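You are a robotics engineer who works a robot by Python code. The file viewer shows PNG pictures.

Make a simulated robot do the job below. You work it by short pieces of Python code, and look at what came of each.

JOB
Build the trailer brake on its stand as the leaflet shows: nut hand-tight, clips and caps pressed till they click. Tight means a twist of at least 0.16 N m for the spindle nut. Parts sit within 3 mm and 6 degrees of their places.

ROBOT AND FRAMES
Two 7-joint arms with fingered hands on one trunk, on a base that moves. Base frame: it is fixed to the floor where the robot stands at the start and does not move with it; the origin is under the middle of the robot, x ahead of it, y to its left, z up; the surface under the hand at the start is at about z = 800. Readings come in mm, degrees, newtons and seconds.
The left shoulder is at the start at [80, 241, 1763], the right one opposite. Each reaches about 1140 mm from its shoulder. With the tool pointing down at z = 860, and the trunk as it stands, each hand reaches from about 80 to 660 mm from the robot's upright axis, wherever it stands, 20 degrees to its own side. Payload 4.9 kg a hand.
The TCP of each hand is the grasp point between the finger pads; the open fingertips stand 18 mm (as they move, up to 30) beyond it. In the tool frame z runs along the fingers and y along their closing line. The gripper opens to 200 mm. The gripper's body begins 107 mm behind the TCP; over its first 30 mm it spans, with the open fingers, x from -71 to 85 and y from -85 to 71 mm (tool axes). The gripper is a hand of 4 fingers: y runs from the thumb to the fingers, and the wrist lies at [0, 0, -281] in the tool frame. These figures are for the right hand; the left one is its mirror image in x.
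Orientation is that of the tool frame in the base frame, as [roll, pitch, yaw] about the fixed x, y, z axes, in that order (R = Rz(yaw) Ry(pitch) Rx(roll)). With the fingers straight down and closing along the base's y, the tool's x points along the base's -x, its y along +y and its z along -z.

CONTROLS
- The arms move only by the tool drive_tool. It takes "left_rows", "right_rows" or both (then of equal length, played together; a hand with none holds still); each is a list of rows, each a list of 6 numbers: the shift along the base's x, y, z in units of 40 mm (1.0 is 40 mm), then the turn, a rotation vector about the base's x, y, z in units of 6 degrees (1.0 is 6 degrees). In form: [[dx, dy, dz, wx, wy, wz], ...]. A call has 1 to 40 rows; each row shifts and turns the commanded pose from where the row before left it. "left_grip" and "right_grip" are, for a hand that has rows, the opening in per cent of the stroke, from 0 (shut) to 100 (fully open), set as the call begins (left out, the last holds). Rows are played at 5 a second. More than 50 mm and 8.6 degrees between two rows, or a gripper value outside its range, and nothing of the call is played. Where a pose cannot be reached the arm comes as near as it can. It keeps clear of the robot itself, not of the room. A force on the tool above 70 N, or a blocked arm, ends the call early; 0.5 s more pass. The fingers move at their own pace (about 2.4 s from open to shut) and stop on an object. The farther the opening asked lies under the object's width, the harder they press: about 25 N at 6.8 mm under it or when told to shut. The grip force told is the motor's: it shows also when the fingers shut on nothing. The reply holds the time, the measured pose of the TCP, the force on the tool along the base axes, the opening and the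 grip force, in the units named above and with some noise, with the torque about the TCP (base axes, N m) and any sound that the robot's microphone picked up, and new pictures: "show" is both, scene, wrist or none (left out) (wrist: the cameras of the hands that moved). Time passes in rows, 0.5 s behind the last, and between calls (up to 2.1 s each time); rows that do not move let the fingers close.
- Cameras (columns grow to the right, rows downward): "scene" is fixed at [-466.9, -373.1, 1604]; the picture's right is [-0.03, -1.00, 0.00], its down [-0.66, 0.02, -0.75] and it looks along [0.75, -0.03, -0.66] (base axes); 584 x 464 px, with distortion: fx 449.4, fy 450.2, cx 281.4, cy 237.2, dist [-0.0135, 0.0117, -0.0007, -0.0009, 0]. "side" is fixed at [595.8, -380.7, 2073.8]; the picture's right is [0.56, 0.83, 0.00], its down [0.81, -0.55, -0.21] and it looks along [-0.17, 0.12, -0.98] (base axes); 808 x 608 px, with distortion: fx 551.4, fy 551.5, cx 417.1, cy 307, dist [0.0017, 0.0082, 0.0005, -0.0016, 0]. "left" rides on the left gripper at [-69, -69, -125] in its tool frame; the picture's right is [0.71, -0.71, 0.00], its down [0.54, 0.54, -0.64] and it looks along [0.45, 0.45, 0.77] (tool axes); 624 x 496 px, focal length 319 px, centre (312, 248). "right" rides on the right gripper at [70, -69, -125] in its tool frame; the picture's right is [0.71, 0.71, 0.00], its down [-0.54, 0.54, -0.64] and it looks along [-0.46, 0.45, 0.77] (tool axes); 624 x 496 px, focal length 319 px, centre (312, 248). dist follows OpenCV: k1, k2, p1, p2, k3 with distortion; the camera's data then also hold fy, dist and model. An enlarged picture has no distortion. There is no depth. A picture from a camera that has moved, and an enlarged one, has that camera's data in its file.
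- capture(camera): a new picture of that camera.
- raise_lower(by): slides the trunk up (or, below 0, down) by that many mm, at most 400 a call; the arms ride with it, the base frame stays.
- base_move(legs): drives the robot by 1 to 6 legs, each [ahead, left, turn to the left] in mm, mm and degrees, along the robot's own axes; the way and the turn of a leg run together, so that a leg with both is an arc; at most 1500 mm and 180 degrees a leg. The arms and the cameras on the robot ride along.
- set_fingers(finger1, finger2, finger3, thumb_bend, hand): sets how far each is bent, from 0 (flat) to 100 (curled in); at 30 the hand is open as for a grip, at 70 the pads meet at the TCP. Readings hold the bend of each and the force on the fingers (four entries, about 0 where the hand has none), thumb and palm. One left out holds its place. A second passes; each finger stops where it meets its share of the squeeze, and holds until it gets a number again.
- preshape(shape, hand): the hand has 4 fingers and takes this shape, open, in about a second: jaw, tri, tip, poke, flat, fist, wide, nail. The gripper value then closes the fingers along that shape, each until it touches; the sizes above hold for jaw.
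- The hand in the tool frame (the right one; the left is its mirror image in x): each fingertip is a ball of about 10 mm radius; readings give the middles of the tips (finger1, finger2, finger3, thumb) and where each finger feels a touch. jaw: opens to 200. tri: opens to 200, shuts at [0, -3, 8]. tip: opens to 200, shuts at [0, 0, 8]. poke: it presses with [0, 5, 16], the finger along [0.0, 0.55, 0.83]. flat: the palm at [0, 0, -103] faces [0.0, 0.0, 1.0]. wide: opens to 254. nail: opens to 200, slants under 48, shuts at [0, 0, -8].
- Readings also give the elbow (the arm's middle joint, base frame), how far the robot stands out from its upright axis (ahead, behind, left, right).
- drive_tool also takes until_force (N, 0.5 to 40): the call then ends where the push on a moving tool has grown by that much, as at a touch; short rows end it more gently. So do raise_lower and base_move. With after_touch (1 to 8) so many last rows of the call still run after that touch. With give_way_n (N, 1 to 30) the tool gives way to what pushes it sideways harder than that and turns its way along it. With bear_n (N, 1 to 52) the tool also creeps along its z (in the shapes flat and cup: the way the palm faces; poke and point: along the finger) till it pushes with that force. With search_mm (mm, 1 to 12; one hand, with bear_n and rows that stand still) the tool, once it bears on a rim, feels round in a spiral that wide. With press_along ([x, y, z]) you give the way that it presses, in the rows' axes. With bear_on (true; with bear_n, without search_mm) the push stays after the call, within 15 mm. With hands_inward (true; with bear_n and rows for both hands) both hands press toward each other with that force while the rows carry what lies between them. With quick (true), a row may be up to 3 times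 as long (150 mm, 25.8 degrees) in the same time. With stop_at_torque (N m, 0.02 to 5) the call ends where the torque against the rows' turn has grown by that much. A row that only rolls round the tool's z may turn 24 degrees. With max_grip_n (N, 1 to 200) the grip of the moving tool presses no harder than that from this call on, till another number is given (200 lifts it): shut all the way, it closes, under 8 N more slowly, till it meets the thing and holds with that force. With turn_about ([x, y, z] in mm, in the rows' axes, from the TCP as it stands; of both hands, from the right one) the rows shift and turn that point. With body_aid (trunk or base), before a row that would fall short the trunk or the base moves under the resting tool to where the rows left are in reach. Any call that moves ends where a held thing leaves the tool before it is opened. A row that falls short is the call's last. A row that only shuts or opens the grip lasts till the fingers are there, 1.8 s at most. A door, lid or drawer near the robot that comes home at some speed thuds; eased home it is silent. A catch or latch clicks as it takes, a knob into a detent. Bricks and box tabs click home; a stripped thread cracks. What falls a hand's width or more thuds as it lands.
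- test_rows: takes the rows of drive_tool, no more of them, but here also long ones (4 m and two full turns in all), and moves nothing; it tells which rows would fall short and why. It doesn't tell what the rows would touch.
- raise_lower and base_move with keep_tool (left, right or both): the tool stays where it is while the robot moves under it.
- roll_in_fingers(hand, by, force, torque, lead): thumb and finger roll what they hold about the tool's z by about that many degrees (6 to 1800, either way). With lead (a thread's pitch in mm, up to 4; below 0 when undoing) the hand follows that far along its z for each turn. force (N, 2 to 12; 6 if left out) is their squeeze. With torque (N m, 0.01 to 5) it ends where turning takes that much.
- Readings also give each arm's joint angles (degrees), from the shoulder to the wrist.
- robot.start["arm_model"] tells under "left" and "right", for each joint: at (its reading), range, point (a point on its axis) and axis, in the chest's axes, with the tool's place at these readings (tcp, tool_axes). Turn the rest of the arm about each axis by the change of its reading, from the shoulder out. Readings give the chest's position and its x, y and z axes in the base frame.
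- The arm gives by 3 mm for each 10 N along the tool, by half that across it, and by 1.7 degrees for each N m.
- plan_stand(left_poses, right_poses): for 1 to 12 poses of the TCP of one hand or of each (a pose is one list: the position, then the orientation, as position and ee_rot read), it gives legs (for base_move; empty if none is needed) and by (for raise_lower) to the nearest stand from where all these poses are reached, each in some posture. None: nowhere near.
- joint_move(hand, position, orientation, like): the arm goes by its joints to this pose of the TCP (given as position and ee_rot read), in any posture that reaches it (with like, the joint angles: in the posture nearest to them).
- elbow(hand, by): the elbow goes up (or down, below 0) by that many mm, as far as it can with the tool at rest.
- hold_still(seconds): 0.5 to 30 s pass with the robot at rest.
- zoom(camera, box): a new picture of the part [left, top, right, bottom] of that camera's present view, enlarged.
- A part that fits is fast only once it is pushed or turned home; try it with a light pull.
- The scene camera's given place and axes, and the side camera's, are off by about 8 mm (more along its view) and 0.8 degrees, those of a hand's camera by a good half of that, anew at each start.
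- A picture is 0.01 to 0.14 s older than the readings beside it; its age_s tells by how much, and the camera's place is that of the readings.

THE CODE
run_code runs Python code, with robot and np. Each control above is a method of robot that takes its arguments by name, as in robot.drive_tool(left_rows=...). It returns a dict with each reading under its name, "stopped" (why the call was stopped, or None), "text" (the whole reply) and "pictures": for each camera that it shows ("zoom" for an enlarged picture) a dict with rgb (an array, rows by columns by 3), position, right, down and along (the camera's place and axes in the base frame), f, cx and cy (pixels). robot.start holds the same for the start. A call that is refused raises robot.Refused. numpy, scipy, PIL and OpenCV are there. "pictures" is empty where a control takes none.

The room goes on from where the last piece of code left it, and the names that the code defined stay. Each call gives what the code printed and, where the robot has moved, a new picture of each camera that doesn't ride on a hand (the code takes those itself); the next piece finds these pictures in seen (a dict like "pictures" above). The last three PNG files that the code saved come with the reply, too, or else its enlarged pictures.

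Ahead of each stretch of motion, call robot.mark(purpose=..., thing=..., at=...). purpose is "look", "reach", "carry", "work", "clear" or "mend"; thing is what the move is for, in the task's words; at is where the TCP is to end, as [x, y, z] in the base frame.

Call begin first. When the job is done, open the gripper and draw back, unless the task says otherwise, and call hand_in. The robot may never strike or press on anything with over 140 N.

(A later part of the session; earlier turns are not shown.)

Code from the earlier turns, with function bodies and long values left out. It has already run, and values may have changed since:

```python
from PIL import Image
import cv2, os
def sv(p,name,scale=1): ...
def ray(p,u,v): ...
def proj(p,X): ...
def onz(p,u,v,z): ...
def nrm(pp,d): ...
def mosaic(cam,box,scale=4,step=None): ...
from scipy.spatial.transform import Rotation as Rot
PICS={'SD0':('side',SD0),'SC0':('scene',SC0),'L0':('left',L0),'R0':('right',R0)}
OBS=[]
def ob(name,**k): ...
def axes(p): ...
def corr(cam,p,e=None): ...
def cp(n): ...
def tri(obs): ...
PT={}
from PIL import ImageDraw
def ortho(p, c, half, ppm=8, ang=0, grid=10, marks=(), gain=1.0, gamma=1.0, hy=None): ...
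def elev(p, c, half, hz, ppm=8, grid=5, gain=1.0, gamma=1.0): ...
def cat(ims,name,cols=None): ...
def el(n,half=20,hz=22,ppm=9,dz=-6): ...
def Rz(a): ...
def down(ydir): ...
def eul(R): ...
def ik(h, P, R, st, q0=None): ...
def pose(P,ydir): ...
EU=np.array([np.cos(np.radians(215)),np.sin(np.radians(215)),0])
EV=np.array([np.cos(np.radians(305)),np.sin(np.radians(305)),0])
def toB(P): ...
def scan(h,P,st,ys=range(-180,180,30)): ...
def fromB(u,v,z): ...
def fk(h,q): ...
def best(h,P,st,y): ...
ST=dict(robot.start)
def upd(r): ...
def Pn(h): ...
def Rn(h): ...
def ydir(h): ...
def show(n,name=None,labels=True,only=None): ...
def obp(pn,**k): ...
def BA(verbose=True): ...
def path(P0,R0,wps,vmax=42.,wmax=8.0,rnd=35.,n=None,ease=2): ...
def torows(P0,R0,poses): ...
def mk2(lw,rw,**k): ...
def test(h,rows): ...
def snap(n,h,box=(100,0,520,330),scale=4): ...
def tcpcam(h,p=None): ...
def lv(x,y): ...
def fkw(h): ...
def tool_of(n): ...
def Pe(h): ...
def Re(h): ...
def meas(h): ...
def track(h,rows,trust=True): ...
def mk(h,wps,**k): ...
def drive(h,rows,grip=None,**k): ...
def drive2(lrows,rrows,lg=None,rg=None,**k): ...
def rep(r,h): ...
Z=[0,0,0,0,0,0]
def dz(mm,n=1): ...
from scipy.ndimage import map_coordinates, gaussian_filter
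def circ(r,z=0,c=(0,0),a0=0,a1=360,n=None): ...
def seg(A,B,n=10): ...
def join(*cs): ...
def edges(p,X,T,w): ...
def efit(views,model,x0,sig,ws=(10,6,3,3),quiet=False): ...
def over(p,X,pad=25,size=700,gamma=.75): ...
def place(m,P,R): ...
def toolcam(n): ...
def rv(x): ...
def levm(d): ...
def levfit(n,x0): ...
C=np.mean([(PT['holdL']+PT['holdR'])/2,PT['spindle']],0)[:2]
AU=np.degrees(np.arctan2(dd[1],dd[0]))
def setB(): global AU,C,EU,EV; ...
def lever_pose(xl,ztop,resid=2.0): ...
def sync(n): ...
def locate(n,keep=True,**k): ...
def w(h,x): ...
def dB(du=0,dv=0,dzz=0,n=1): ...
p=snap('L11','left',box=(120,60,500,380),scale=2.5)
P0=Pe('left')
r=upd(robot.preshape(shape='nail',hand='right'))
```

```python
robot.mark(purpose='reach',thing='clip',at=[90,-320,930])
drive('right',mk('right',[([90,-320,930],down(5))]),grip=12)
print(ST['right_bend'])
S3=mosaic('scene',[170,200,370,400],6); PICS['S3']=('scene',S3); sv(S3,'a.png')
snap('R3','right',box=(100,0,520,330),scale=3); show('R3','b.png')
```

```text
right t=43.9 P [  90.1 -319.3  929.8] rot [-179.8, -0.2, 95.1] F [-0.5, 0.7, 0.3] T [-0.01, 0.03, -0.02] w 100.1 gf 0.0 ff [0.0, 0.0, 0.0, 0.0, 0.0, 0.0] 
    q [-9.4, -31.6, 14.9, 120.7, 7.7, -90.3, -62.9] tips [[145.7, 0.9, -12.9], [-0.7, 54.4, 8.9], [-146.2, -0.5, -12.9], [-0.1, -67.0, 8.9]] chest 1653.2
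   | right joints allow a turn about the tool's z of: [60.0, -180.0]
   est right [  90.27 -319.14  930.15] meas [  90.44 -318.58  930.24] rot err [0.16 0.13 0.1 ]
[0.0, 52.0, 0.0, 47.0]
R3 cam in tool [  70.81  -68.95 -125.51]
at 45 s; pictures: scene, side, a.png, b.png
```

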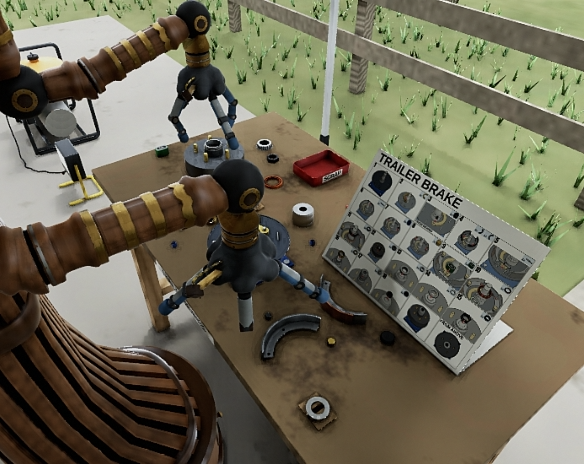

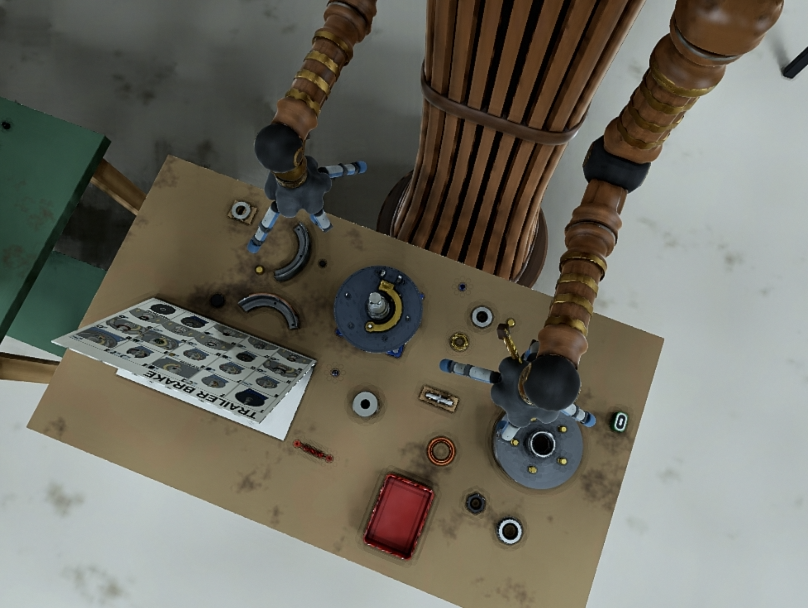

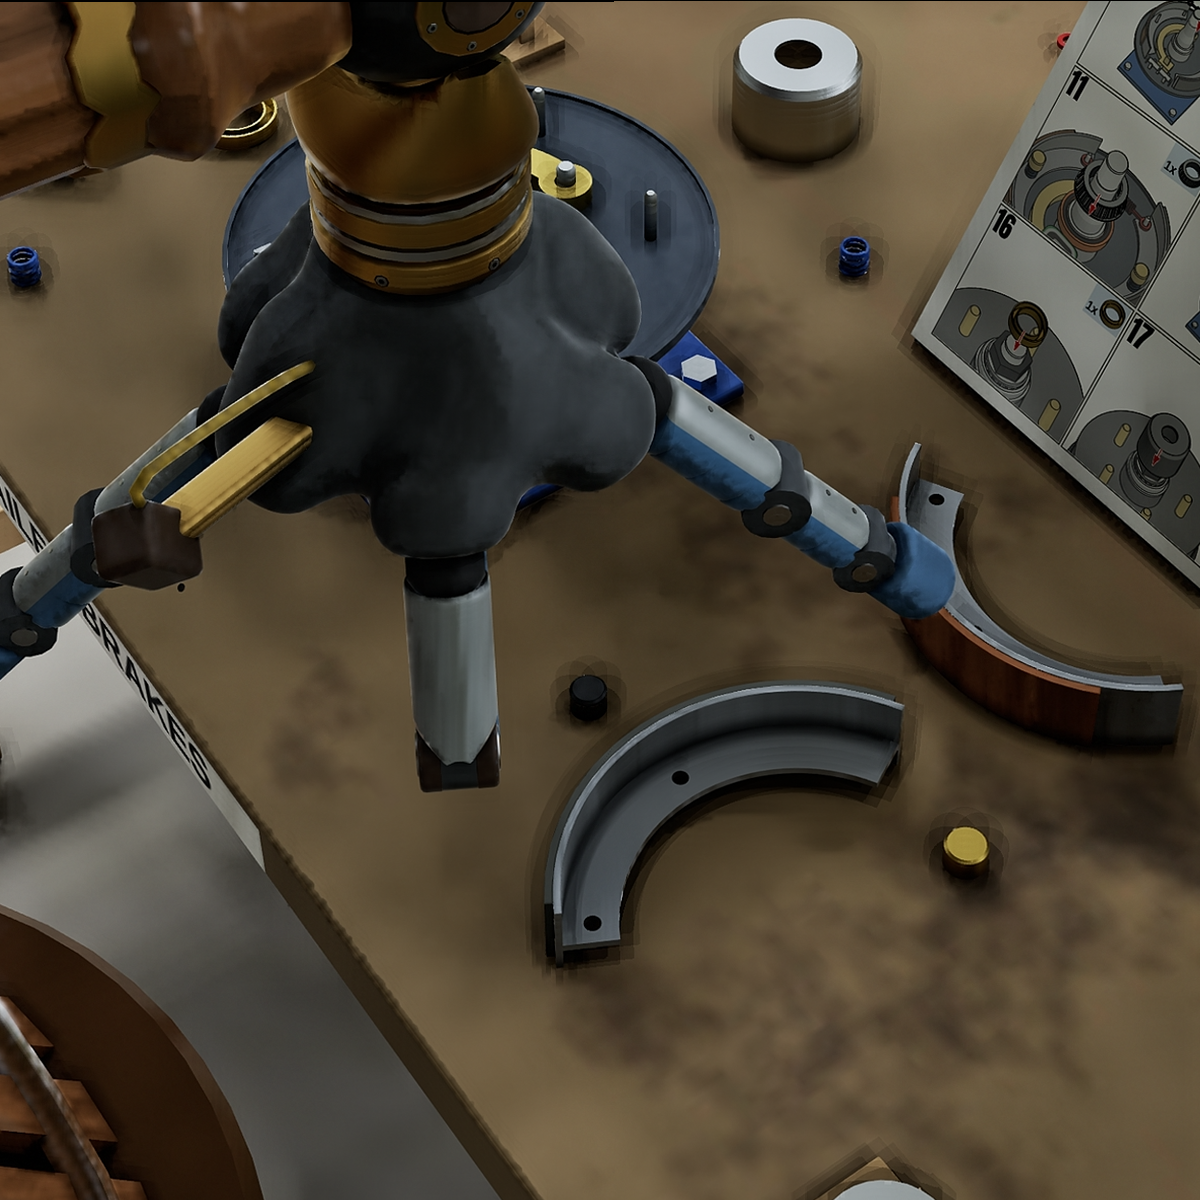

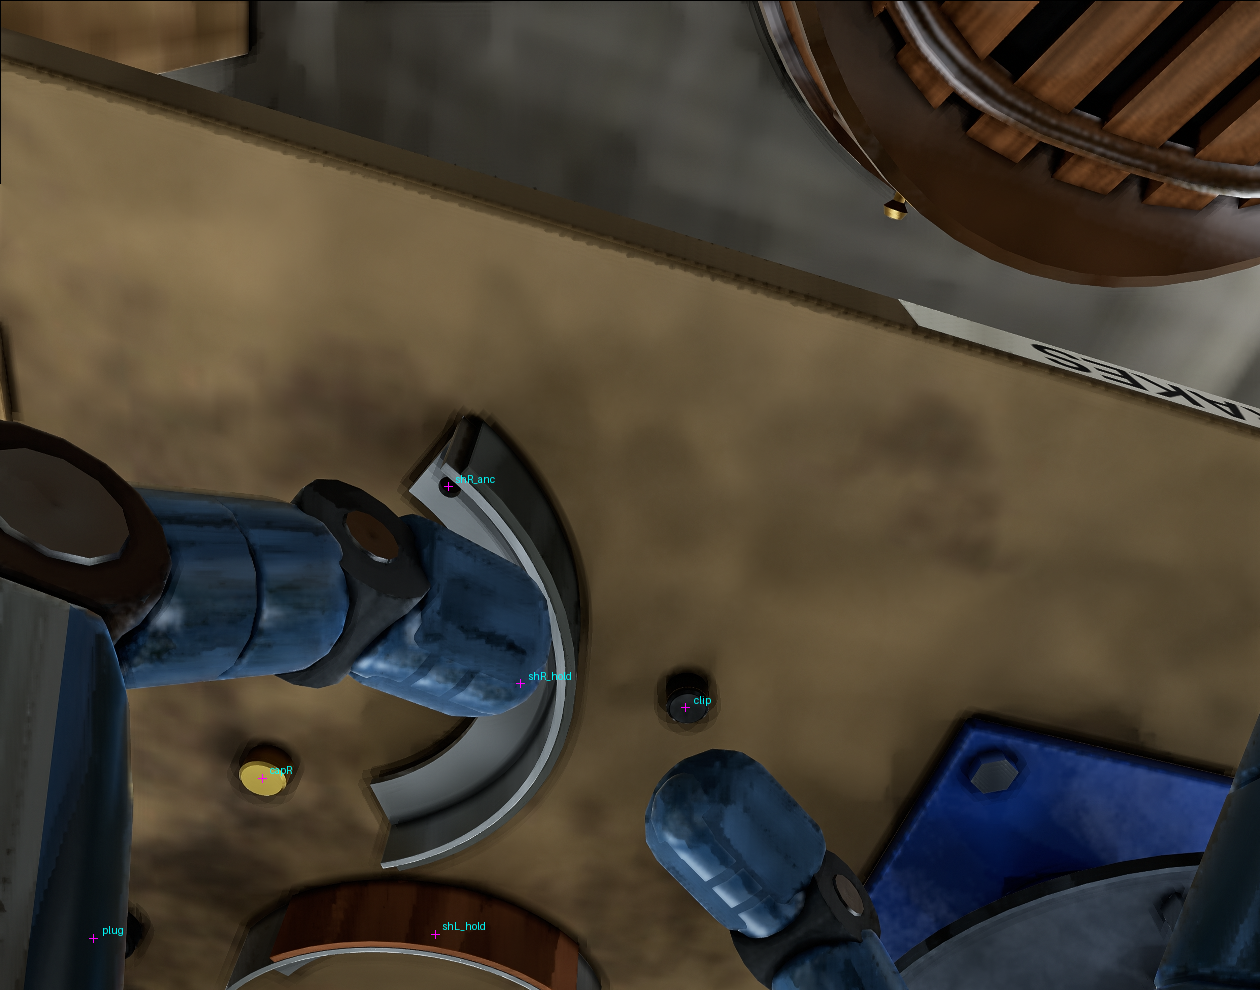

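```python
r=upd(robot.hold_still(seconds=0.5)); rep(r,'right'); print(ST['right_bend'])
snap('R3','right',box=(0,0,624,496),scale=3)
def planeview(p,O,ex,ey,xr,yr,ppm=6,grid=10,gamma=.7):
    u=np.arange(xr[0],xr[1],1/ppm); v=np.arange(yr[0],yr[1],1/ppm)
    uv=proj(p,np.array(O,float)+u[None,:,None]*np.array(ex,float)+v[:,None,None]*np.array(ey,float)).astype(np.float32)
    im=cv2.remap(p['rgb'],uv[...,0],uv[...,1],cv2.INTER_CUBIC); I=Image.fromarray((255*(im/255)**gamma).astype(np.uint8)); d=ImageDraw.Draw(I,'RGBA')
    for g in np.arange(np.ceil(xr[0]/grid)*grid,xr[1],grid): x=(g-xr[0])*ppm; d.line([(x,0),(x,I.height)],fill=(0,255,255,50)); d.text((x+2,0),'%g'%g,fill=(255,255,0,255))
    for g in np.arange(np.ceil(yr[0]/grid)*grid,yr[1],grid): y=(g-yr[0])*ppm; d.line([(0,y),(I.width,y)],fill=(0,255,255,50)); d.text((0,y),'%g'%g,fill=(255,255,0,255))
    return I
q=toolcam('R3')
planeview(q,[11,0,0],[0,1,0],[0,0,1],(-100,100),(-125,25),6).save('a.png')
obp('R3',clip=(0,0)); OBS.pop(); show('R3').resize((936,744)).save('b.png')
```

```text
right t=45.6 P [  89.2 -318.9  930.7] rot [-180.0, -0.3, 95.2] F [0.6, 0.4, -0.5] T [0.01, 0.0, 0.03] w 25.3 gf 0.2 ff [0.0, 0.0, 0.0, 0.1, 0.0, 0.1] 
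    q [-9.4, -31.7, 14.8, 120.9, 7.7, -90.2, -62.9] tips [[142.2, 0.2, -11.7], [-0.7, 20.1, -9.1], [-143.7, -0.1, -10.8], [-0.3, -21.9, -8.4]] chest 1653.2
   | left_mean force: [-0.05, -0.16, -0.2] | right_mean force: [0.06, 0.11, -0.08]
[0.0, 72.0, 0.0, 60.0]
R3 cam in tool [  70.66  -67.53 -124.73]
at 46 s; pictures: scene, side, a.png, b.png
```

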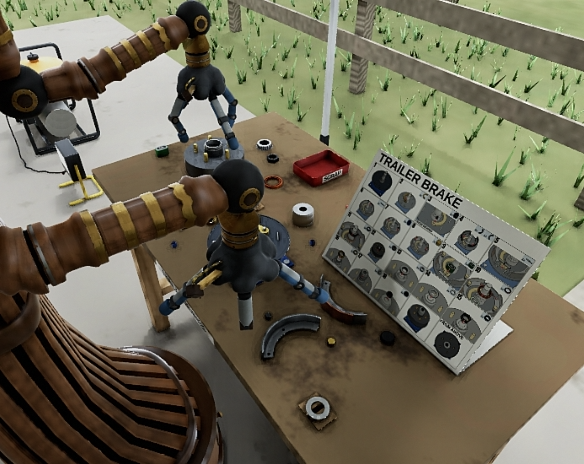

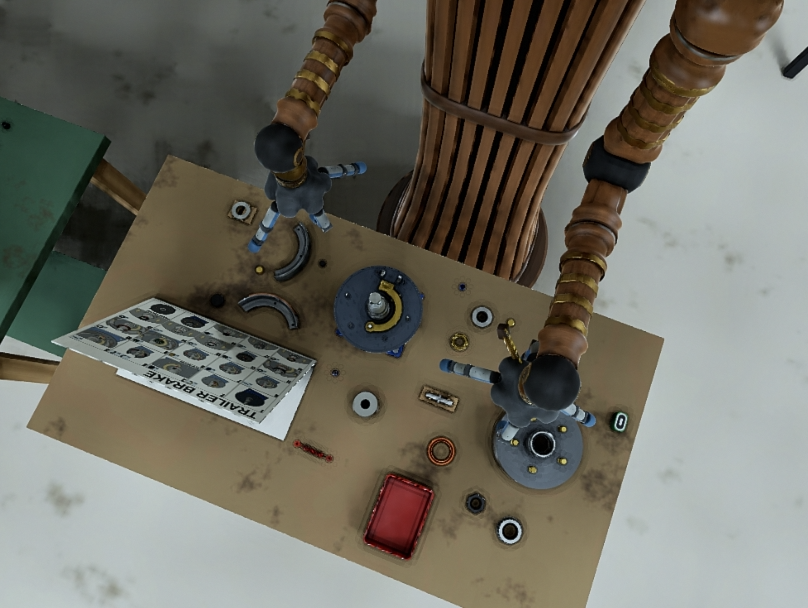

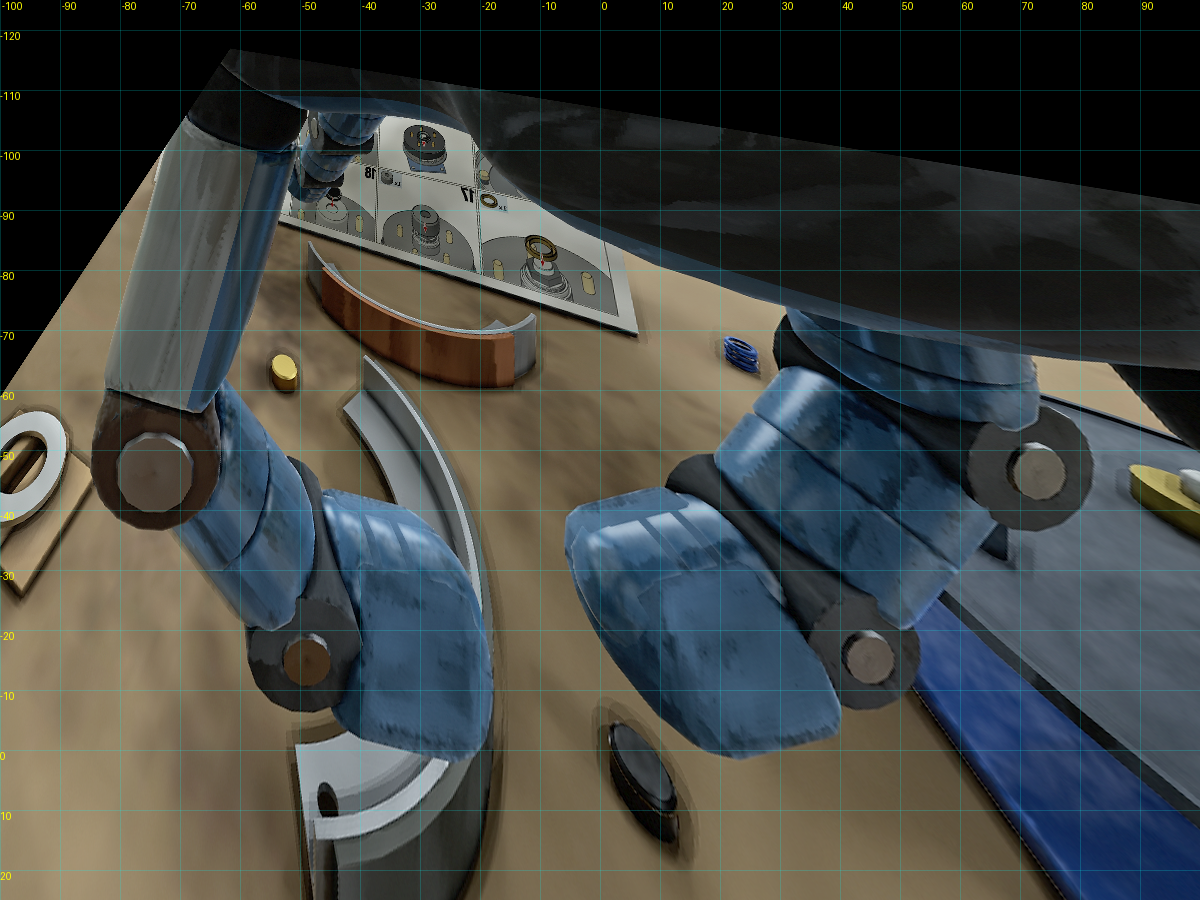

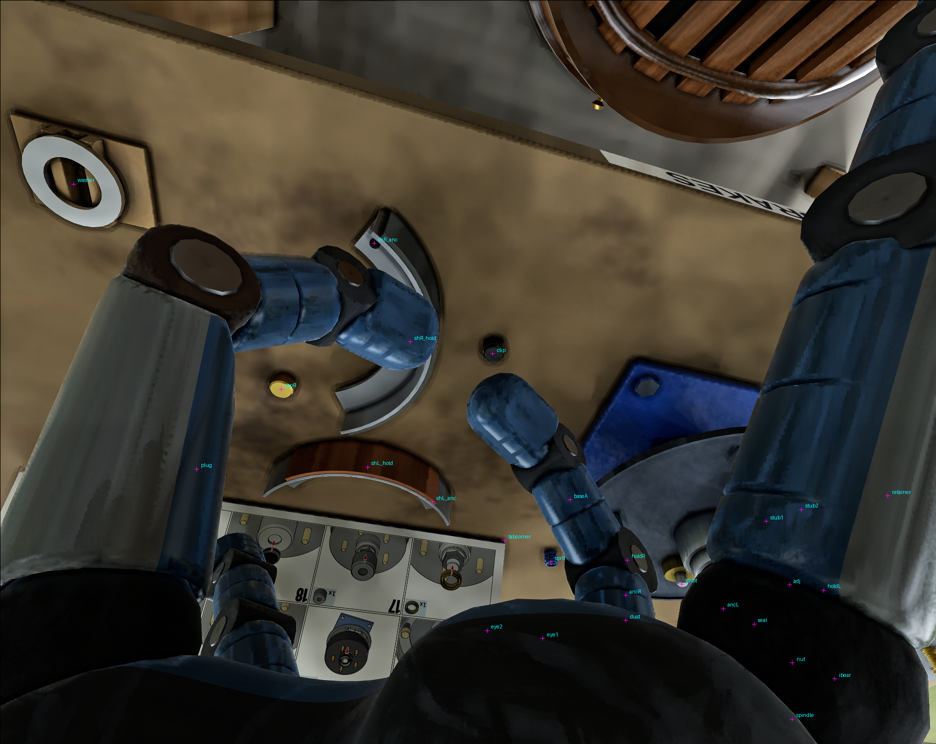

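```python
a=planeview(toolcam('L3'),[-11,0,0],[0,1,0],[0,0,1],(-110,110),(-80,30),5)
b=planeview(toolcam('L6'),[-11,0,0],[0,1,0],[0,0,1],(-110,110),(-80,30),5)
c=planeview(toolcam('L2'),[-11,0,0],[0,1,0],[0,0,1],(-110,110),(-80,30),5)
cat([a,b,c],'a.png',1)
```

```text
at 46 s; pictures: a.png
```

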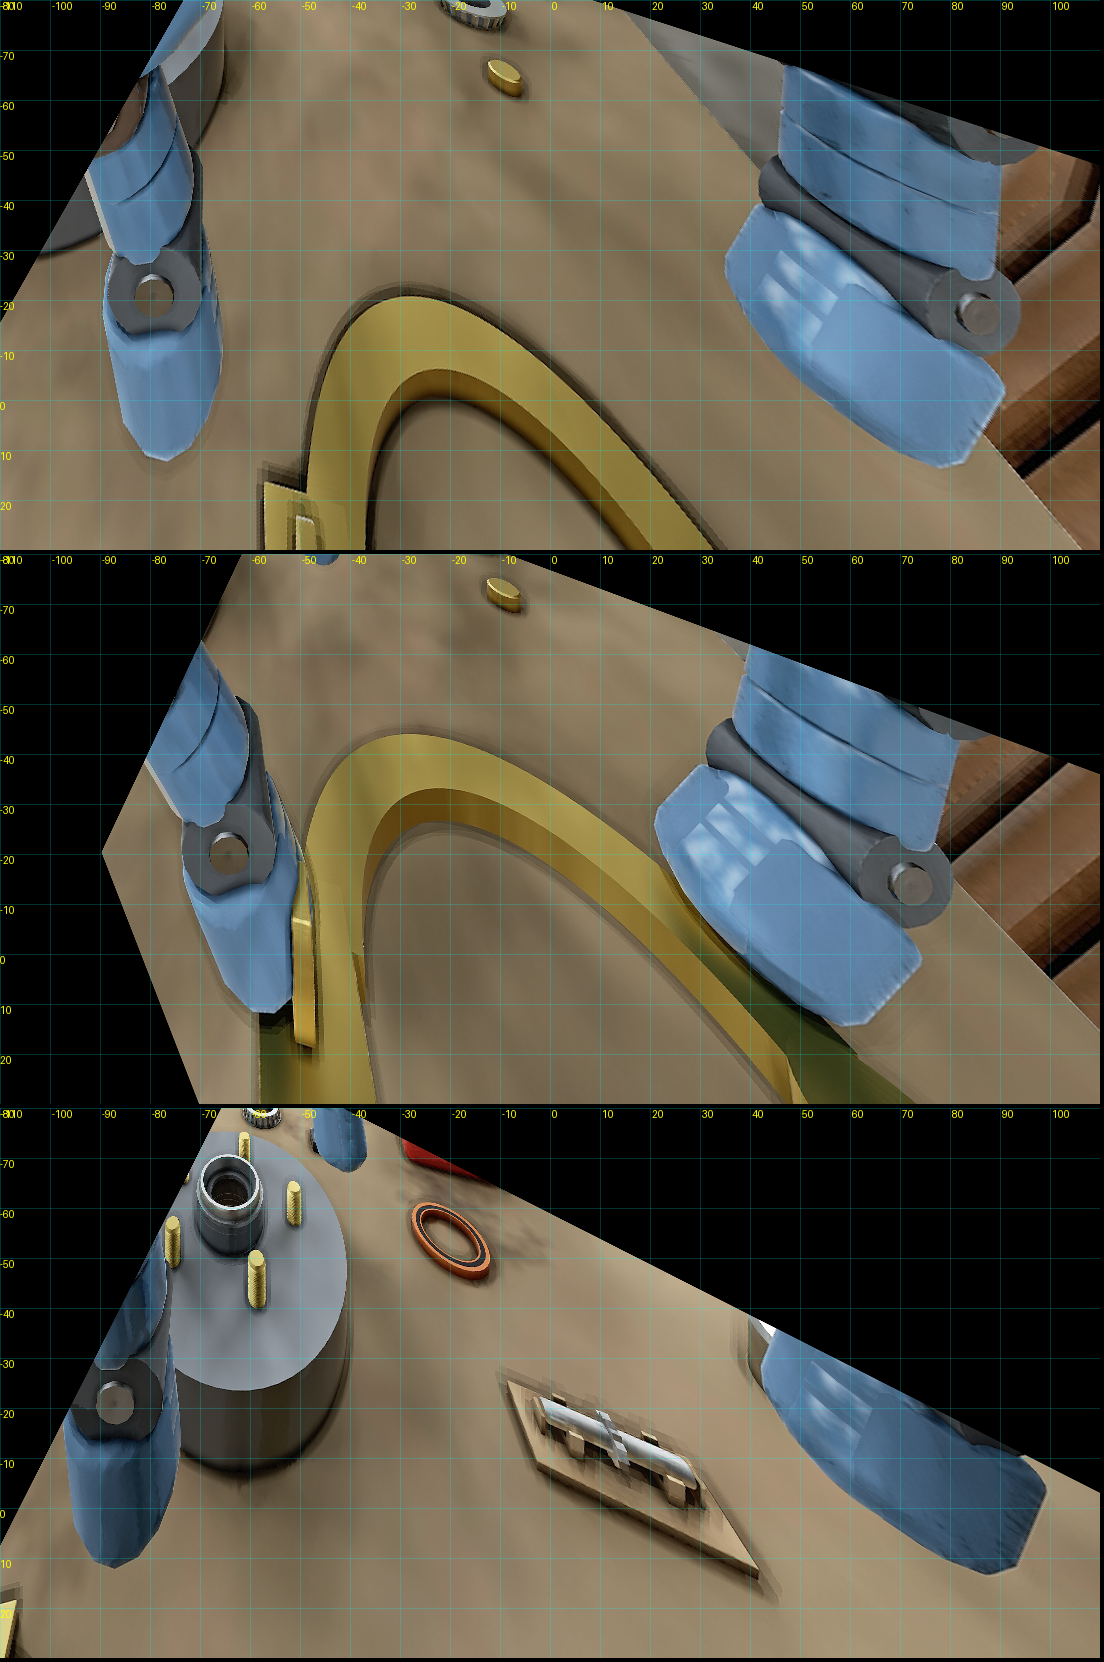

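```python
obp('R3',clip=(987,706),capR=(562,778),washer=(148,363,2),shR_anc=(750,487))
q=cp('R3'); OBS[:]=[o for o in OBS if o[1]!='R3']
def crops(n,names,half=40,k=4,gamma=.7):
    p=cp(n); out=[]
    for a in names:
        u,v=proj(p,PT[a] if isinstance(a,str) else a); x0,y0=int(u)-half,int(v)-half
        I=Image.fromarray((255*(p['rgb']/255)**gamma).astype(np.uint8)).crop((x0,y0,x0+2*half,y0+2*half)).resize((2*half*k,2*half*k),Image.BICUBIC); d=ImageDraw.Draw(I)
        X,Y=(u-x0+.5)*k,(v-y0+.5)*k; d.line([(X-6,Y),(X+6,Y)],fill=(255,0,255)); d.line([(X,Y-6),(X,Y+6)],fill=(255,0,255)); d.text((2,2),'%s %.0f,%.0f'%(a if isinstance(a,str) else '',u,v),fill=(0,255,255)); out.append(I)
    return out
def ringobs(n,name,r,ws=(8,5,3),sig=1.0,dzr=0,a0=0,a1=360,add=True):
    p=cp(n); X=PT[name]
    m=lambda x,i: circ(x[2],X[2]+dzr,x[:2],a0,a1)
    x=efit([p],m,[X[0],X[1],r],[3,3,.3],ws=ws,quiet=True); uv=proj(p,[x[0],x[1],X[2]])
    if add:
        OBS[:]=[o for o in OBS if not(o[0]==name and o[1]==n)]; obp(n,**{name:(*uv,sig)})
    print(n,name,'d',x[:2]-X[:2],'r %.2f'%x[2],uv); return over(p,m(x,0)[0],pad=12,size=260)
cat([ringobs('R3','clip',5.5),ringobs('R3','capR',7),ringobs('R3','washer',22),ringobs('R3','shR_anc',3.1)],'a.png')
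def tablez(c,views):
    out=[]
    for z in np.arange(795,805,.5):
        ims=[np.asarray(ortho(cp(n),[*c,z],22,3,grid=0).convert('L'),float) for n in views]; ims=[gaussian_filter(i,2)-gaussian_filter(i,12) for i in ims]
        out.append((np.mean([np.corrcoef(ims[i].ravel(),ims[j].ravel())[0,1] for i in range(len(ims)) for j in range(i)]),z))
    return max(out)
print(tablez((225,-265),['R3','SD0','SC0']),tablez((60,-420),['R1','SD0','SC0']),tablez((130,-540),['R1','SD0','SC0']),tablez((280,-440),['R1','SD0','SC0','L1']),tablez((760,-290),['L1','SD0','SC0','R0']))
```

```text
R3 clip d [0.73 0.23] r 6.06 [987.64 708.89]
R3 capR d [-0.16  0.13] r 7.94 [562.1  777.89]
R3 washer d [-0.22 -0.28] r 22.06 [145.62 368.22]
R3 shR_anc d [ 0.18 -0.02] r 2.83 [748.57 487.18]
(np.float64(0.28052256207568654), np.float64(802.5)) (np.float64(0.9862427416550538), np.float64(799.0)) (np.float64(0.6015139893010134), np.float64(798.5)) (np.float64(0.9487511029647208), np.float64(799.5)) (np.float64(0.7909839859994975), np.float64(804.0))
at 46 s; pictures: a.png
```

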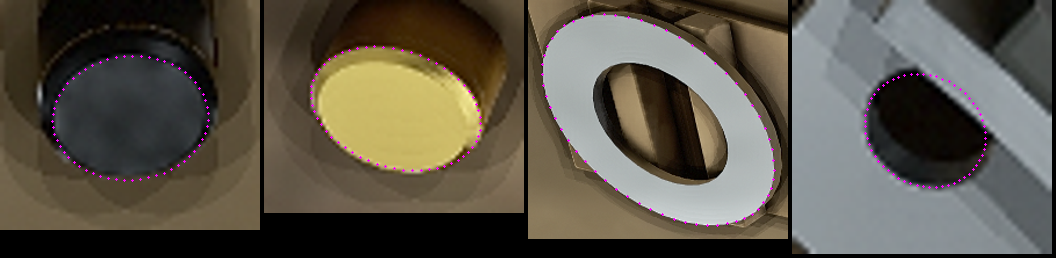

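```python
OBS[:]=[o for o in OBS if not(o[1]=='R3' and o[0]=='capR')]; obp('R3',capR=(562,778,1.5))
s=BA(); setB(); ZT=799.4
def shoeframe(side):
    H,A=PT['sh%s_hold'%side],PT['sh%s_anc'%side]; sg=1 if side=='R' else -1
    d0=np.array([sg*(40.35-72),59.5]); ang=np.degrees(np.arctan2(*(A-H)[1::-1])-np.arctan2(d0[1],d0[0]))
    O=(H+A)/2-Rz(ang)@[sg*(72+40.35)/2,59.5/2,0]; print(side,'hole dist',np.linalg.norm(A-H),'nominal',np.linalg.norm(d0),'ang',ang,O); return O,ang
OR,aR=shoeframe('R'); OL,aL=shoeframe('L')
ims=[]
for O,a,sg in((OR,aR,1),(OL,aL,-1)):
    c=O+Rz(a)@[sg*60,0,0]
    ims+= [ortho(cp('SD0'),c,35,5,ang=a,hy=85,gain=1.3,gamma=.7),ortho(cp('R1'),[c[0],c[1],830],35,5,ang=a,hy=85,gain=1.3,gamma=.7)]
cat(ims,'a.png')
for a,b,c in [((766,355),(503,580),(1104,655)),((1042,336),(289,739),(891,703))]:
    print(tri([(cp('SC0'),np.array(a)+[500,800]),(cp('SD0'),b),(cp('R1'),c)]))
```

```text
side [-0.24, 1.59, -11.98, -0.45, 0.38, 0.14]
scene [0.0, 0.39, 10.22, -0.37, -0.57, -0.83]
left [-3.1, -2.1, -0.59, -0.3, 0.35, 0.41]
right [4.28, -0.33, -4.55, 0.66, -0.15, 0.13]
  L2 [ 0.43  0.37 -0.6  -0.09 -0.04  0.04]
  R2 [-0.22  0.36 -0.31 -0.05 -0.05  0.  ]
  L3 [-0.2   0.25 -0.35 -0.01  0.03 -0.08]
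  L8 [-0.63  0.14 -0.17  0.04  0.02 -0.02]
  L9 [ 0.04 -1.65  1.17  0.02  0.07 -0.  ]
  R3 [-0.07 -0.12  0.18  0.   -0.   -0.01]
  res tabcorner R0 [-1.01 -2.35]
  res baseA L1 [0.1  2.59]
rms 0.5937208165350919
R hole dist 67.6351567850533 nominal 67.3941577586663 ang 34.605600637919416 [  68.54 -432.11  812.74]
L hole dist 67.38407523429031 nominal 67.3941577586663 ang -55.37056915378973 [ 234.16 -561.81  812.83]
[ 142.94 -471.04  832.61]
[ 150.67 -571.63  831.61]
at 46 s; pictures: a.png
```

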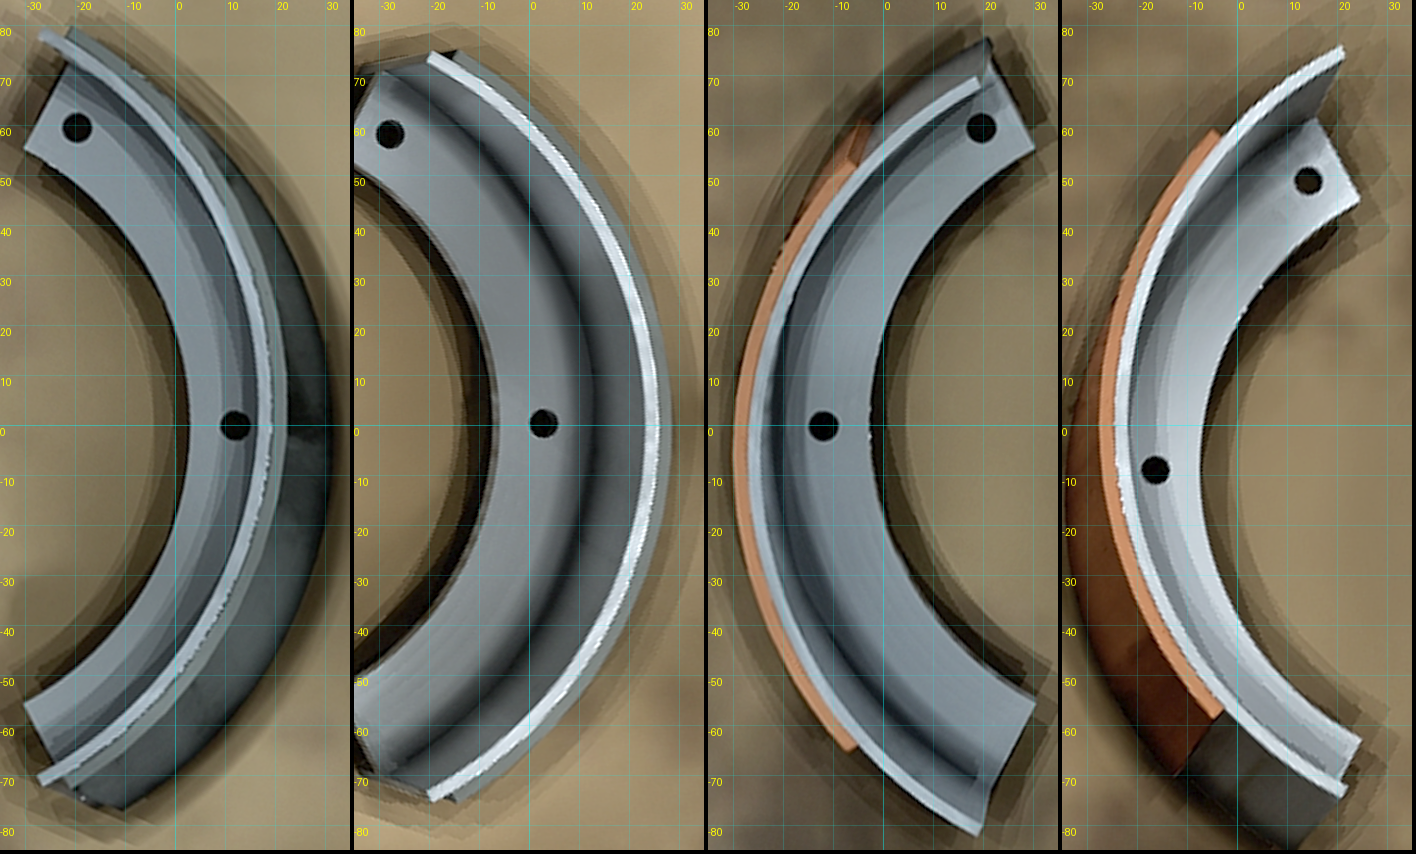

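```python
ZP=868.8
ENV={}
def cyl(c,r,z0,z1):
    c=np.array(c[:2],float)
    def f(X):
        a=np.linalg.norm(X[:,:2]-c,axis=1)-r; b=abs(X[:,2]-(z0+z1)/2)-(z1-z0)/2
        return np.hypot(np.maximum(a,0),np.maximum(b,0))+np.minimum(np.maximum(a,b),0)
    return f
def box(c,R,hs):
    c=np.array(c,float); hs=np.array(hs,float)
    def f(X):
        q=abs((X-c)@R)-hs; return np.linalg.norm(np.maximum(q,0),axis=1)+np.minimum(q.max(1),0)
    return f
def arc(O,mid,half,r0,r1,z0,z1):
    O=np.array(O[:2],float)
    def f(X):
        d=X[:,:2]-O; r=np.linalg.norm(d,axis=1); a=abs((np.degrees(np.arctan2(d[:,1],d[:,0]))-mid+180)%360-180); ex=np.radians(np.maximum(a-half,0))
        q=np.stack([abs(r*np.cos(ex)-(r0+r1)/2)-(r1-r0)/2,np.where(ex>0,r*np.sin(np.minimum(ex,np.pi/2)),-np.radians(half-a)*r),abs(X[:,2]-(z0+z1)/2)-(z1-z0)/2],1)
        return np.linalg.norm(np.maximum(q,0),axis=1)+np.minimum(q.max(1),0)
    return f
def un(*fs): return lambda X: np.min([f(X) for f in fs],0)
def shoe(O,a,side,z):
    m=a+(0 if side=='R' else 180); return un(arc(O,m,62,63,82,z+10,z+13.2),arc(O,m,62,82,88,z,z+32))
RB=Rz(AU)
ENV['table']=box(fromB(-20,180,ZT-20),RB,[680,367,20])
ENV['base']=box([*C,ZT+4],RB,[80,80,6])
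ENV['plate']=un(cyl(C,100,ZP-4,ZP),arc(C,0,180,97.5,100,ZP,ZP+3),cyl(C,30,ZT,ZP))
ENV['spindle']=un(cyl(C,25,ZP,889),cyl(C,21,ZP,898),cyl(C,17,ZP,922),cyl(C,13,ZP,981))
for n in('holdL','holdR','ancL','ancR','stub1','stub2'): ENV[n]=cyl(PT[n],2.5,ZP,PT[n][2])
ENV['pivot']=cyl(PT['pivot'],4,ZP,PT['pivot'][2])
ENV['lever']=un(arc(C,AU+178,88,39,53,ZP,ZP+8),cyl(PT['pivot'],11,ZP,ZP+8),box(fromB(0,-52,ZP+4),RB,[15,10.5,4]))
ENV['tang']=box(fromB(0,-53,ZP+14),RB,[6,2,14])
ENV['forks']=un(*[box(fromB(s*20,-77+t*7,ZP+8),RB,[3,1.5,8]) for s in(-1,1) for t in(-1,1)],*[box(fromB(s*33,-77,ZP+6),RB,[1,4,6]) for s in(-1,1)])
ENV['shoeR']=shoe(OR,aR,'R',ZT); ENV['shoeL']=shoe(OL,aL,'L',ZT)
for n,r in dict(clip=6.5,capR=8,capL=8,sprL=6,sprR=6,plug=15,nut=21,retainer=18,obear=24,ibear=28,seal=29,dust=29,magnet=23,washer=30).items(): ENV[n]=cyl(PT[n],r,ZT,PT[n][2])
ENV['drum']=un(cyl(PT['hub'],97,ZT,851),cyl(PT['hub'],28,ZT,881),*[cyl(PT['stud%d'%i],6,ZT,877) for i in range(5)])
ENV['adj']=box([*PT['adj'][:2],ZT+11],RB,[42,17,12])
ENV['spring']=box((PT['eye1']+PT['eye2'])/2-[0,0,2],Rz(31),[46,6,6])
LF_bl=PT['tabcorner'].copy(); e1=EU; e2=(150*EV+[0,0,262]); Ln=np.linalg.norm(e2); e2=e2/Ln
ENV['leaflet']=un(box(LF_bl+e1*210+e2*Ln/2,np.stack([e1,e2,np.cross(e1,e2)],1),[211,Ln/2+1,3]),box(LF_bl+e1*210+EV*92,RB,[211,92,1]))
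SDc=cp('SD0'); tc=np.array([onz(SDc,*uv,830) for uv in[(1185,1752),(1470,1865),(1325,2285),(1035,2165)]]); print('tray',[toB(x) for x in tc])
ENV['tray']=box([*tc.mean(0)[:2],815],RB,[60,82,16])
def finger(tip,L=(68,41.5,27),k=0.64):
    b=np.array([57.,-113]); d=np.array(tip,float)-b; D=min(np.linalg.norm(d),sum(L)-.1)
    th=np.radians(np.linspace(0,110,221)); ch=L[0]+L[1]*np.exp(1j*th)+L[2]*np.exp(1j*(1+k)*th); j=np.argmin(abs(abs(ch)-D))
    a=np.arctan2(-d[0],d[1])-np.angle(ch[j]); pts=[b]
    for l,t in zip(L,(a,a+th[j],a+(1+k)*th[j])): pts.append(pts[-1]+l*np.array([-np.sin(t),np.cos(t)]))
    out=[]
    for i,(n,r) in enumerate(((9,12),(7,11),(6,10))):
        for s in np.linspace(0,1,n): out.append([*(pts[i]*(1-s)+pts[i+1]*s),r])
    ax=np.array([-np.sin(t),np.cos(t)]); dor=np.array([np.cos(t),np.sin(t)])
    out.append([*(pts[3]+7.5*ax+7.5*dor),1.5])
    return np.array(out)
def hand(h,w,shape='tip',idle=(146,-13)):
    S=[];N=[]
    z=8 if shape!='nail' or w>48 else -8.5
    for nm,dr,tip in (('f2',(0,1),(w/2+10,z)),('th',(0,-1),(w/2+10,z)),('+x',(1,0),idle if shape!='jaw' else (w/2+10,8)),('-x',(-1,0),idle if shape!='jaw' else (w/2+10,8))):
        for tp in (tip if isinstance(tip,list) else [tip]):
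            f=finger(tp); S+=[[r*dr[0],r*dr[1],zz,rad] for r,zz,rad in f]; N+=[nm]*len(f)
    for r,zz,rad in ((0,-118,15),(20,-118,15),(40,-118,15),(56,-118,15),(45,-145,22),(25,-180,20),(25,-220,22),(20,-281,35)):
        for a in np.radians(np.arange(0,360,15 if r else 360)): S.append([r*np.cos(a),r*np.sin(a),zz,rad]); N.append('palm')
    sx=-1 if h=='left' else 1
    for p,rad in (([76*sx,-76,-137],18),([60*sx,-60,-145],12),([45*sx,-45,-150],12)): S.append([*p,rad]); N.append('cam')
    return np.array(S),np.array(N)
def clear(H,P,R,skip=(),top=3,env=None):
    S,N=H; X=S[:,:3]@R.T+P; out=[]
    for n,f in (env or ENV).items():
        if n in skip: continue
        d=f(X)-S[:,3]; j=d.argmin(); out.append((round(float(d[j]),1),n,str(N[j])))
    return sorted(out)[:top]
BOTH=[(146,-13),(131,-2),(116,6)]
H=hand('right',22,'tip',BOTH)
for y in range(-90,100,10):
    print(y,clear(H,np.array([*PT['clip'][:2],ZT+20]),down(y),skip=('table','clip'),top=2),'|',clear(H,np.array([*PT['pivot'][:2],ZP+8+20]),down(y),skip=('pivot','lever'),top=2))
```

```text
tray [array([-149.45,  324.87,  830.  ]), array([-260.43,  324.44,  830.  ]), array([-262.68,  475.72,  830.  ]), array([-151.84,  475.51,  830.  ])]
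-90 [(-12.6, 'plate', '+x'), (-7.4, 'holdR', '+x')] | [(-4.9, 'spindle', 'th'), (8.1, 'plate', 'f2')]
-80 [(-12.6, 'plate', '+x'), (-6.0, 'base', '+x')] | [(-9.0, 'spindle', 'th'), (8.1, 'plate', 'f2')]
-70 [(-12.6, 'plate', '+x'), (-6.0, 'base', '+x')] | [(-16.5, 'spindle', 'th'), (8.1, 'plate', 'f2')]
-60 [(-12.6, 'plate', '+x'), (-6.0, 'base', '+x')] | [(-22.9, 'spindle', 'th'), (8.1, 'plate', 'f2')]
-50 [(-12.2, 'plate', '+x'), (-6.0, 'base', '+x')] | [(-22.3, 'spindle', 'th'), (8.1, 'plate', 'f2')]
-40 [(-0.9, 'plate', '+x'), (5.3, 'base', '+x')] | [(-15.7, 'spindle', 'th'), (8.1, 'plate', 'f2')]
-30 [(1.5, 'shoeR', '-x'), (6.6, 'capR', '-x')] | [(-8.9, 'spindle', 'th'), (8.1, 'plate', 'f2')]
-20 [(-7.3, 'shoeR', '-x'), (13.2, 'capR', '-x')] | [(-4.6, 'spindle', 'th'), (8.1, 'plate', 'f2')]
-10 [(-6.4, 'shoeR', '-x'), (8.5, 'shoeL', '-x')] | [(-1.0, 'spindle', 'th'), (7.9, 'ancL', 'f2')]
0 [(-9.0, 'shoeL', '-x'), (-5.1, 'shoeR', 'th')] | [(2.8, 'ancL', 'f2'), (3.1, 'spindle', 'th')]
10 [(-12.4, 'shoeL', '-x'), (-8.9, 'shoeR', 'th')] | [(-0.7, 'ancL', 'f2'), (6.8, 'spindle', 'th')]
20 [(-12.6, 'shoeR', 'th'), (-11.5, 'shoeL', '-x')] | [(-1.1, 'ancL', 'f2'), (-1.0, 'forks', '+x')]
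30 [(-13.4, 'shoeR', 'th'), (-8.3, 'shoeL', '-x')] | [(-0.4, 'forks', '+x'), (1.8, 'ancL', 'f2')]
40 [(-13.3, 'shoeR', 'th'), (-1.6, 'shoeL', '-x')] | [(-1.4, 'forks', '+x'), (1.2, 'ancR', 'th')]
50 [(-12.9, 'shoeR', 'th'), (21.7, 'shoeL', '-x')] | [(-1.7, 'ancR', 'th'), (0.0, 'forks', '+x')]
60 [(-9.4, 'shoeR', 'th'), (19.7, 'plate', '-x')] | [(-1.1, 'ancR', 'th'), (6.4, 'spindle', 'f2')]
70 [(-5.7, 'shoeR', 'th'), (-2.8, 'plate', '-x')] | [(2.5, 'ancR', 'th'), (2.7, 'spindle', 'f2')]
80 [(-12.2, 'plate', '-x'), (-4.2, 'shoeR', '+x')] | [(-1.3, 'spindle', 'f2'), (7.6, 'ancR', 'th')]
90 [(-12.6, 'plate', '-x'), (-7.4, 'holdR', '-x')] | [(-4.9, 'spindle', 'f2'), (8.1, 'plate', 'f2')]
at 46 s; pictures: none, as the robot has not moved
```

```python
def sweep(H,P,R,skip=(),up=120,top=2):
    bestd={}
    for dzz in np.arange(0,up+1,6):
        for d,n,f in clear(H,P+[0,0,dzz],R,skip,top=4):
            if n not in bestd or d<bestd[n][0]: bestd[n]=(d,n,f)
    return sorted(bestd.values())[:top]
def tilt(y,ax=0,ay=0): return down(y)@rv([ax,ay,0])
def tcp_for(Pw,R,tool): return np.array(Pw,float)-R@np.array(tool,float)
H1=hand('right',22,'tip'); H2=hand('right',13,'tip',BOTH)
for y in range(-42,-20,3):
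    for ay in (0,-3):
        R=tilt(y,0,ay); P=tcp_for([*PT['clip'][:2],ZT+12],R,[0,0,8])
        print(y,ay,sweep(H1,P,R,('clip','table')),'|',sweep(H2,P,R,('clip','table'),top=3),'idle z',[(P+R@[s*116,0,6])[2].round(1) for s in(1,-1)])
```

```text
-42 0 [(-7.1, 'plate', '+x'), (5.4, 'forks', '+x')] | [(-7.1, 'plate', '+x'), (1.5, 'base', '+x'), (5.4, 'forks', '+x')] idle z [np.float64(813.4), np.float64(813.4)]
-42 -3 [(-7.1, 'plate', '+x'), (5.1, 'forks', '+x')] | [(-7.1, 'plate', '+x'), (0.8, 'base', '+x'), (5.1, 'forks', '+x')] idle z [np.float64(807.3), np.float64(819.5)]
-39 0 [(0.5, 'plate', '+x'), (12.7, 'forks', '+x')] | [(0.5, 'plate', '+x'), (7.2, 'base', '+x'), (12.7, 'forks', '+x')] idle z [np.float64(813.4), np.float64(813.4)]
-39 -3 [(0.2, 'plate', '+x'), (12.4, 'forks', '+x')] | [(0.2, 'plate', '+x'), (6.7, 'base', '+x'), (12.4, 'forks', '+x')] idle z [np.float64(807.3), np.float64(819.5)]
-36 0 [(7.5, 'plate', '+x'), (17.1, 'capR', '-x')] | [(7.5, 'plate', '+x'), (12.8, 'base', '+x'), (13.0, 'capR', '-x')] idle z [np.float64(813.4), np.float64(813.4)]
-36 -3 [(7.4, 'plate', '+x'), (19.5, 'forks', '+x')] | [(7.4, 'plate', '+x'), (12.5, 'base', '+x'), (14.1, 'shoeR', '-x')] idle z [np.float64(807.3), np.float64(819.5)]
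-33 0 [(14.4, 'capR', '-x'), (14.6, 'plate', '+x')] | [(7.3, 'shoeR', '-x'), (9.3, 'capR', '-x'), (14.6, 'plate', '+x')] idle z [np.float64(813.4), np.float64(813.4)]
-33 -3 [(14.5, 'plate', '+x'), (19.5, 'shoeR', 'th')] | [(8.5, 'shoeR', '-x'), (14.5, 'plate', '+x'), (14.8, 'capR', '-x')] idle z [np.float64(807.3), np.float64(819.5)]
-30 0 [(13.9, 'capR', '-x'), (16.3, 'shoeR', 'th')] | [(1.5, 'shoeR', '-x'), (6.6, 'capR', '-x'), (21.6, 'plate', '+x')] idle z [np.float64(813.4), np.float64(813.4)]
-30 -3 [(17.3, 'shoeR', 'th'), (21.5, 'capR', '-x')] | [(3.3, 'shoeR', '-x'), (13.2, 'capR', '-x'), (21.6, 'plate', '+x')] idle z [np.float64(807.3), np.float64(819.5)]
-27 0 [(13.9, 'capR', '-x'), (13.9, 'shoeR', 'th')] | [(-3.9, 'shoeR', '-x'), (6.3, 'capR', '-x'), (28.2, 'plate', '+x')] idle z [np.float64(813.4), np.float64(813.4)]
-27 -3 [(15.1, 'shoeR', 'th'), (21.5, 'capR', '-x')] | [(-1.0, 'shoeR', '-x'), (13.0, 'capR', '-x'), (28.2, 'plate', '+x')] idle z [np.float64(807.3), np.float64(819.5)]
-24 0 [(11.6, 'shoeR', 'th'), (14.1, 'capR', '-x')] | [(-6.5, 'shoeR', '-x'), (8.2, 'capR', '-x'), (33.1, 'plate', 'f2')] idle z [np.float64(813.4), np.float64(813.4)]
-24 -3 [(12.8, 'shoeR', 'th'), (21.7, 'capR', '-x')] | [(-2.5, 'shoeR', '-x'), (14.1, 'capR', '-x'), (30.7, 'plate', 'f2')] idle z [np.float64(807.3), np.float64(819.5)]
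-21 0 [(9.3, 'shoeR', 'th'), (16.1, 'capR', '-x')] | [(-7.0, 'shoeR', '-x'), (11.8, 'capR', '-x'), (30.7, 'plate', 'f2')] idle z [np.float64(813.4), np.float64(813.4)]
-21 -3 [(10.5, 'shoeR', 'th'), (23.3, 'capR', '-x')] | [(-2.7, 'shoeR', '-x'), (16.7, 'capR', '-x'), (28.4, 'plate', 'f2')] idle z [np.float64(807.3), np.float64(819.5)]
at 46 s; pictures: none, as the robot has not moved
```

```python
def sweep(H,P,R,skip=(),up=120,top=2):
    bestd={}
    for dzz in np.arange(0,up+1,6):
        for d,n,f in clear(H,P+[0,0,dzz],R,skip,top=4):
            if n not in bestd or d<bestd[n][0]: bestd[n]=(d,n,f)
    return sorted(bestd.values())[:top]
def checkpath(h,wps,H,skip=(),held=None,**k):
    ps=path(Pe(h),Re(h),wps,**k); bestd={}; last=(Pe(h),Re(h))
    if held is not None: H=(np.vstack([H[0],held]),np.concatenate([H[1],['held']*len(held)]))
    for i,(P,R) in enumerate(ps):
        for s in(.25,.5,.75,1):
            Q=last[0]+s*(P-last[0]); S=Rot.from_rotvec(s*Rot.from_matrix(R@last[1].T).as_rotvec()).as_matrix()@last[1]
            for d,n,f in clear(H,Q,S,skip,top=4):
                if n not in bestd or d<bestd[n][0]: bestd[n]=(d,n,f,i)
        last=(P,R)
    o=sorted(bestd.values())[:4]; print('path',len(ps),'rows',o); return o[0][0]
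def go(h,wps,H=None,skip=(),held=None,grip=None,minc=2,vmax=42,wmax=8,**k):
    if H is not None:
        c=checkpath(h,wps,H,skip,held,vmax=vmax,wmax=wmax); assert c>=minc,'too close'
    rows=mk(h,wps,vmax=vmax,wmax=wmax)
    t=robot.test_rows(**{h+'_rows':rows})['text']
    assert 'every row is in reach' in t,t
    return drive(h,rows,grip=grip,**k)
robot.mark(purpose='reach',thing='clip',at=[*PT['clip'][:2],820])
r=upd(robot.preshape(shape='tip',hand='right'))
Pc=PT['clip']; print(Pc)
go('right',[([Pc[0],Pc[1],915],down(-34.5)),([Pc[0],Pc[1],850],None)],H1,grip=11,vmax=20,wmax=6)
snap('R4','right',box=(100,60,520,400),scale=3); show('R4','a.png')
```

```text
[ 171.18 -358.66  809.46]
path 12 rows [(11.9, 'plate', '+x', 11), (23.9, 'forks', '+x', 11), (24.4, 'clip', 'th', 11), (24.4, 'shoeR', 'th', 11)]
right t=49.6 P [ 169.9 -360.3  847.7] rot [-179.8, -0.1, 55.9] F [0.5, 0.5, 0.3] T [-0.01, 0.05, 0.0] w 30.0 gf 0.0 ff [0.0, 0.0, 0.0, 0.0, 0.0, 0.0] 
    q [-0.2, -19.4, 4.0, 102.9, 1.4, -83.7, -24.1] tips [[143.3, -0.1, -10.4], [-0.1, 15.9, 6.8], [-144.7, -0.6, -11.6], [0.0, -25.3, 6.0]] chest 1653.2
   | right joints allow a turn about the tool's z of: [70.0, -210.0]
   est right [ 171.08 -358.95  849.4 ] meas [ 170.99 -359.18  848.92] rot err [0.17 0.06 0.31]
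R4 cam in tool [  72.57  -68.75 -127.33]
at 50 s; pictures: scene, side, a.png
```

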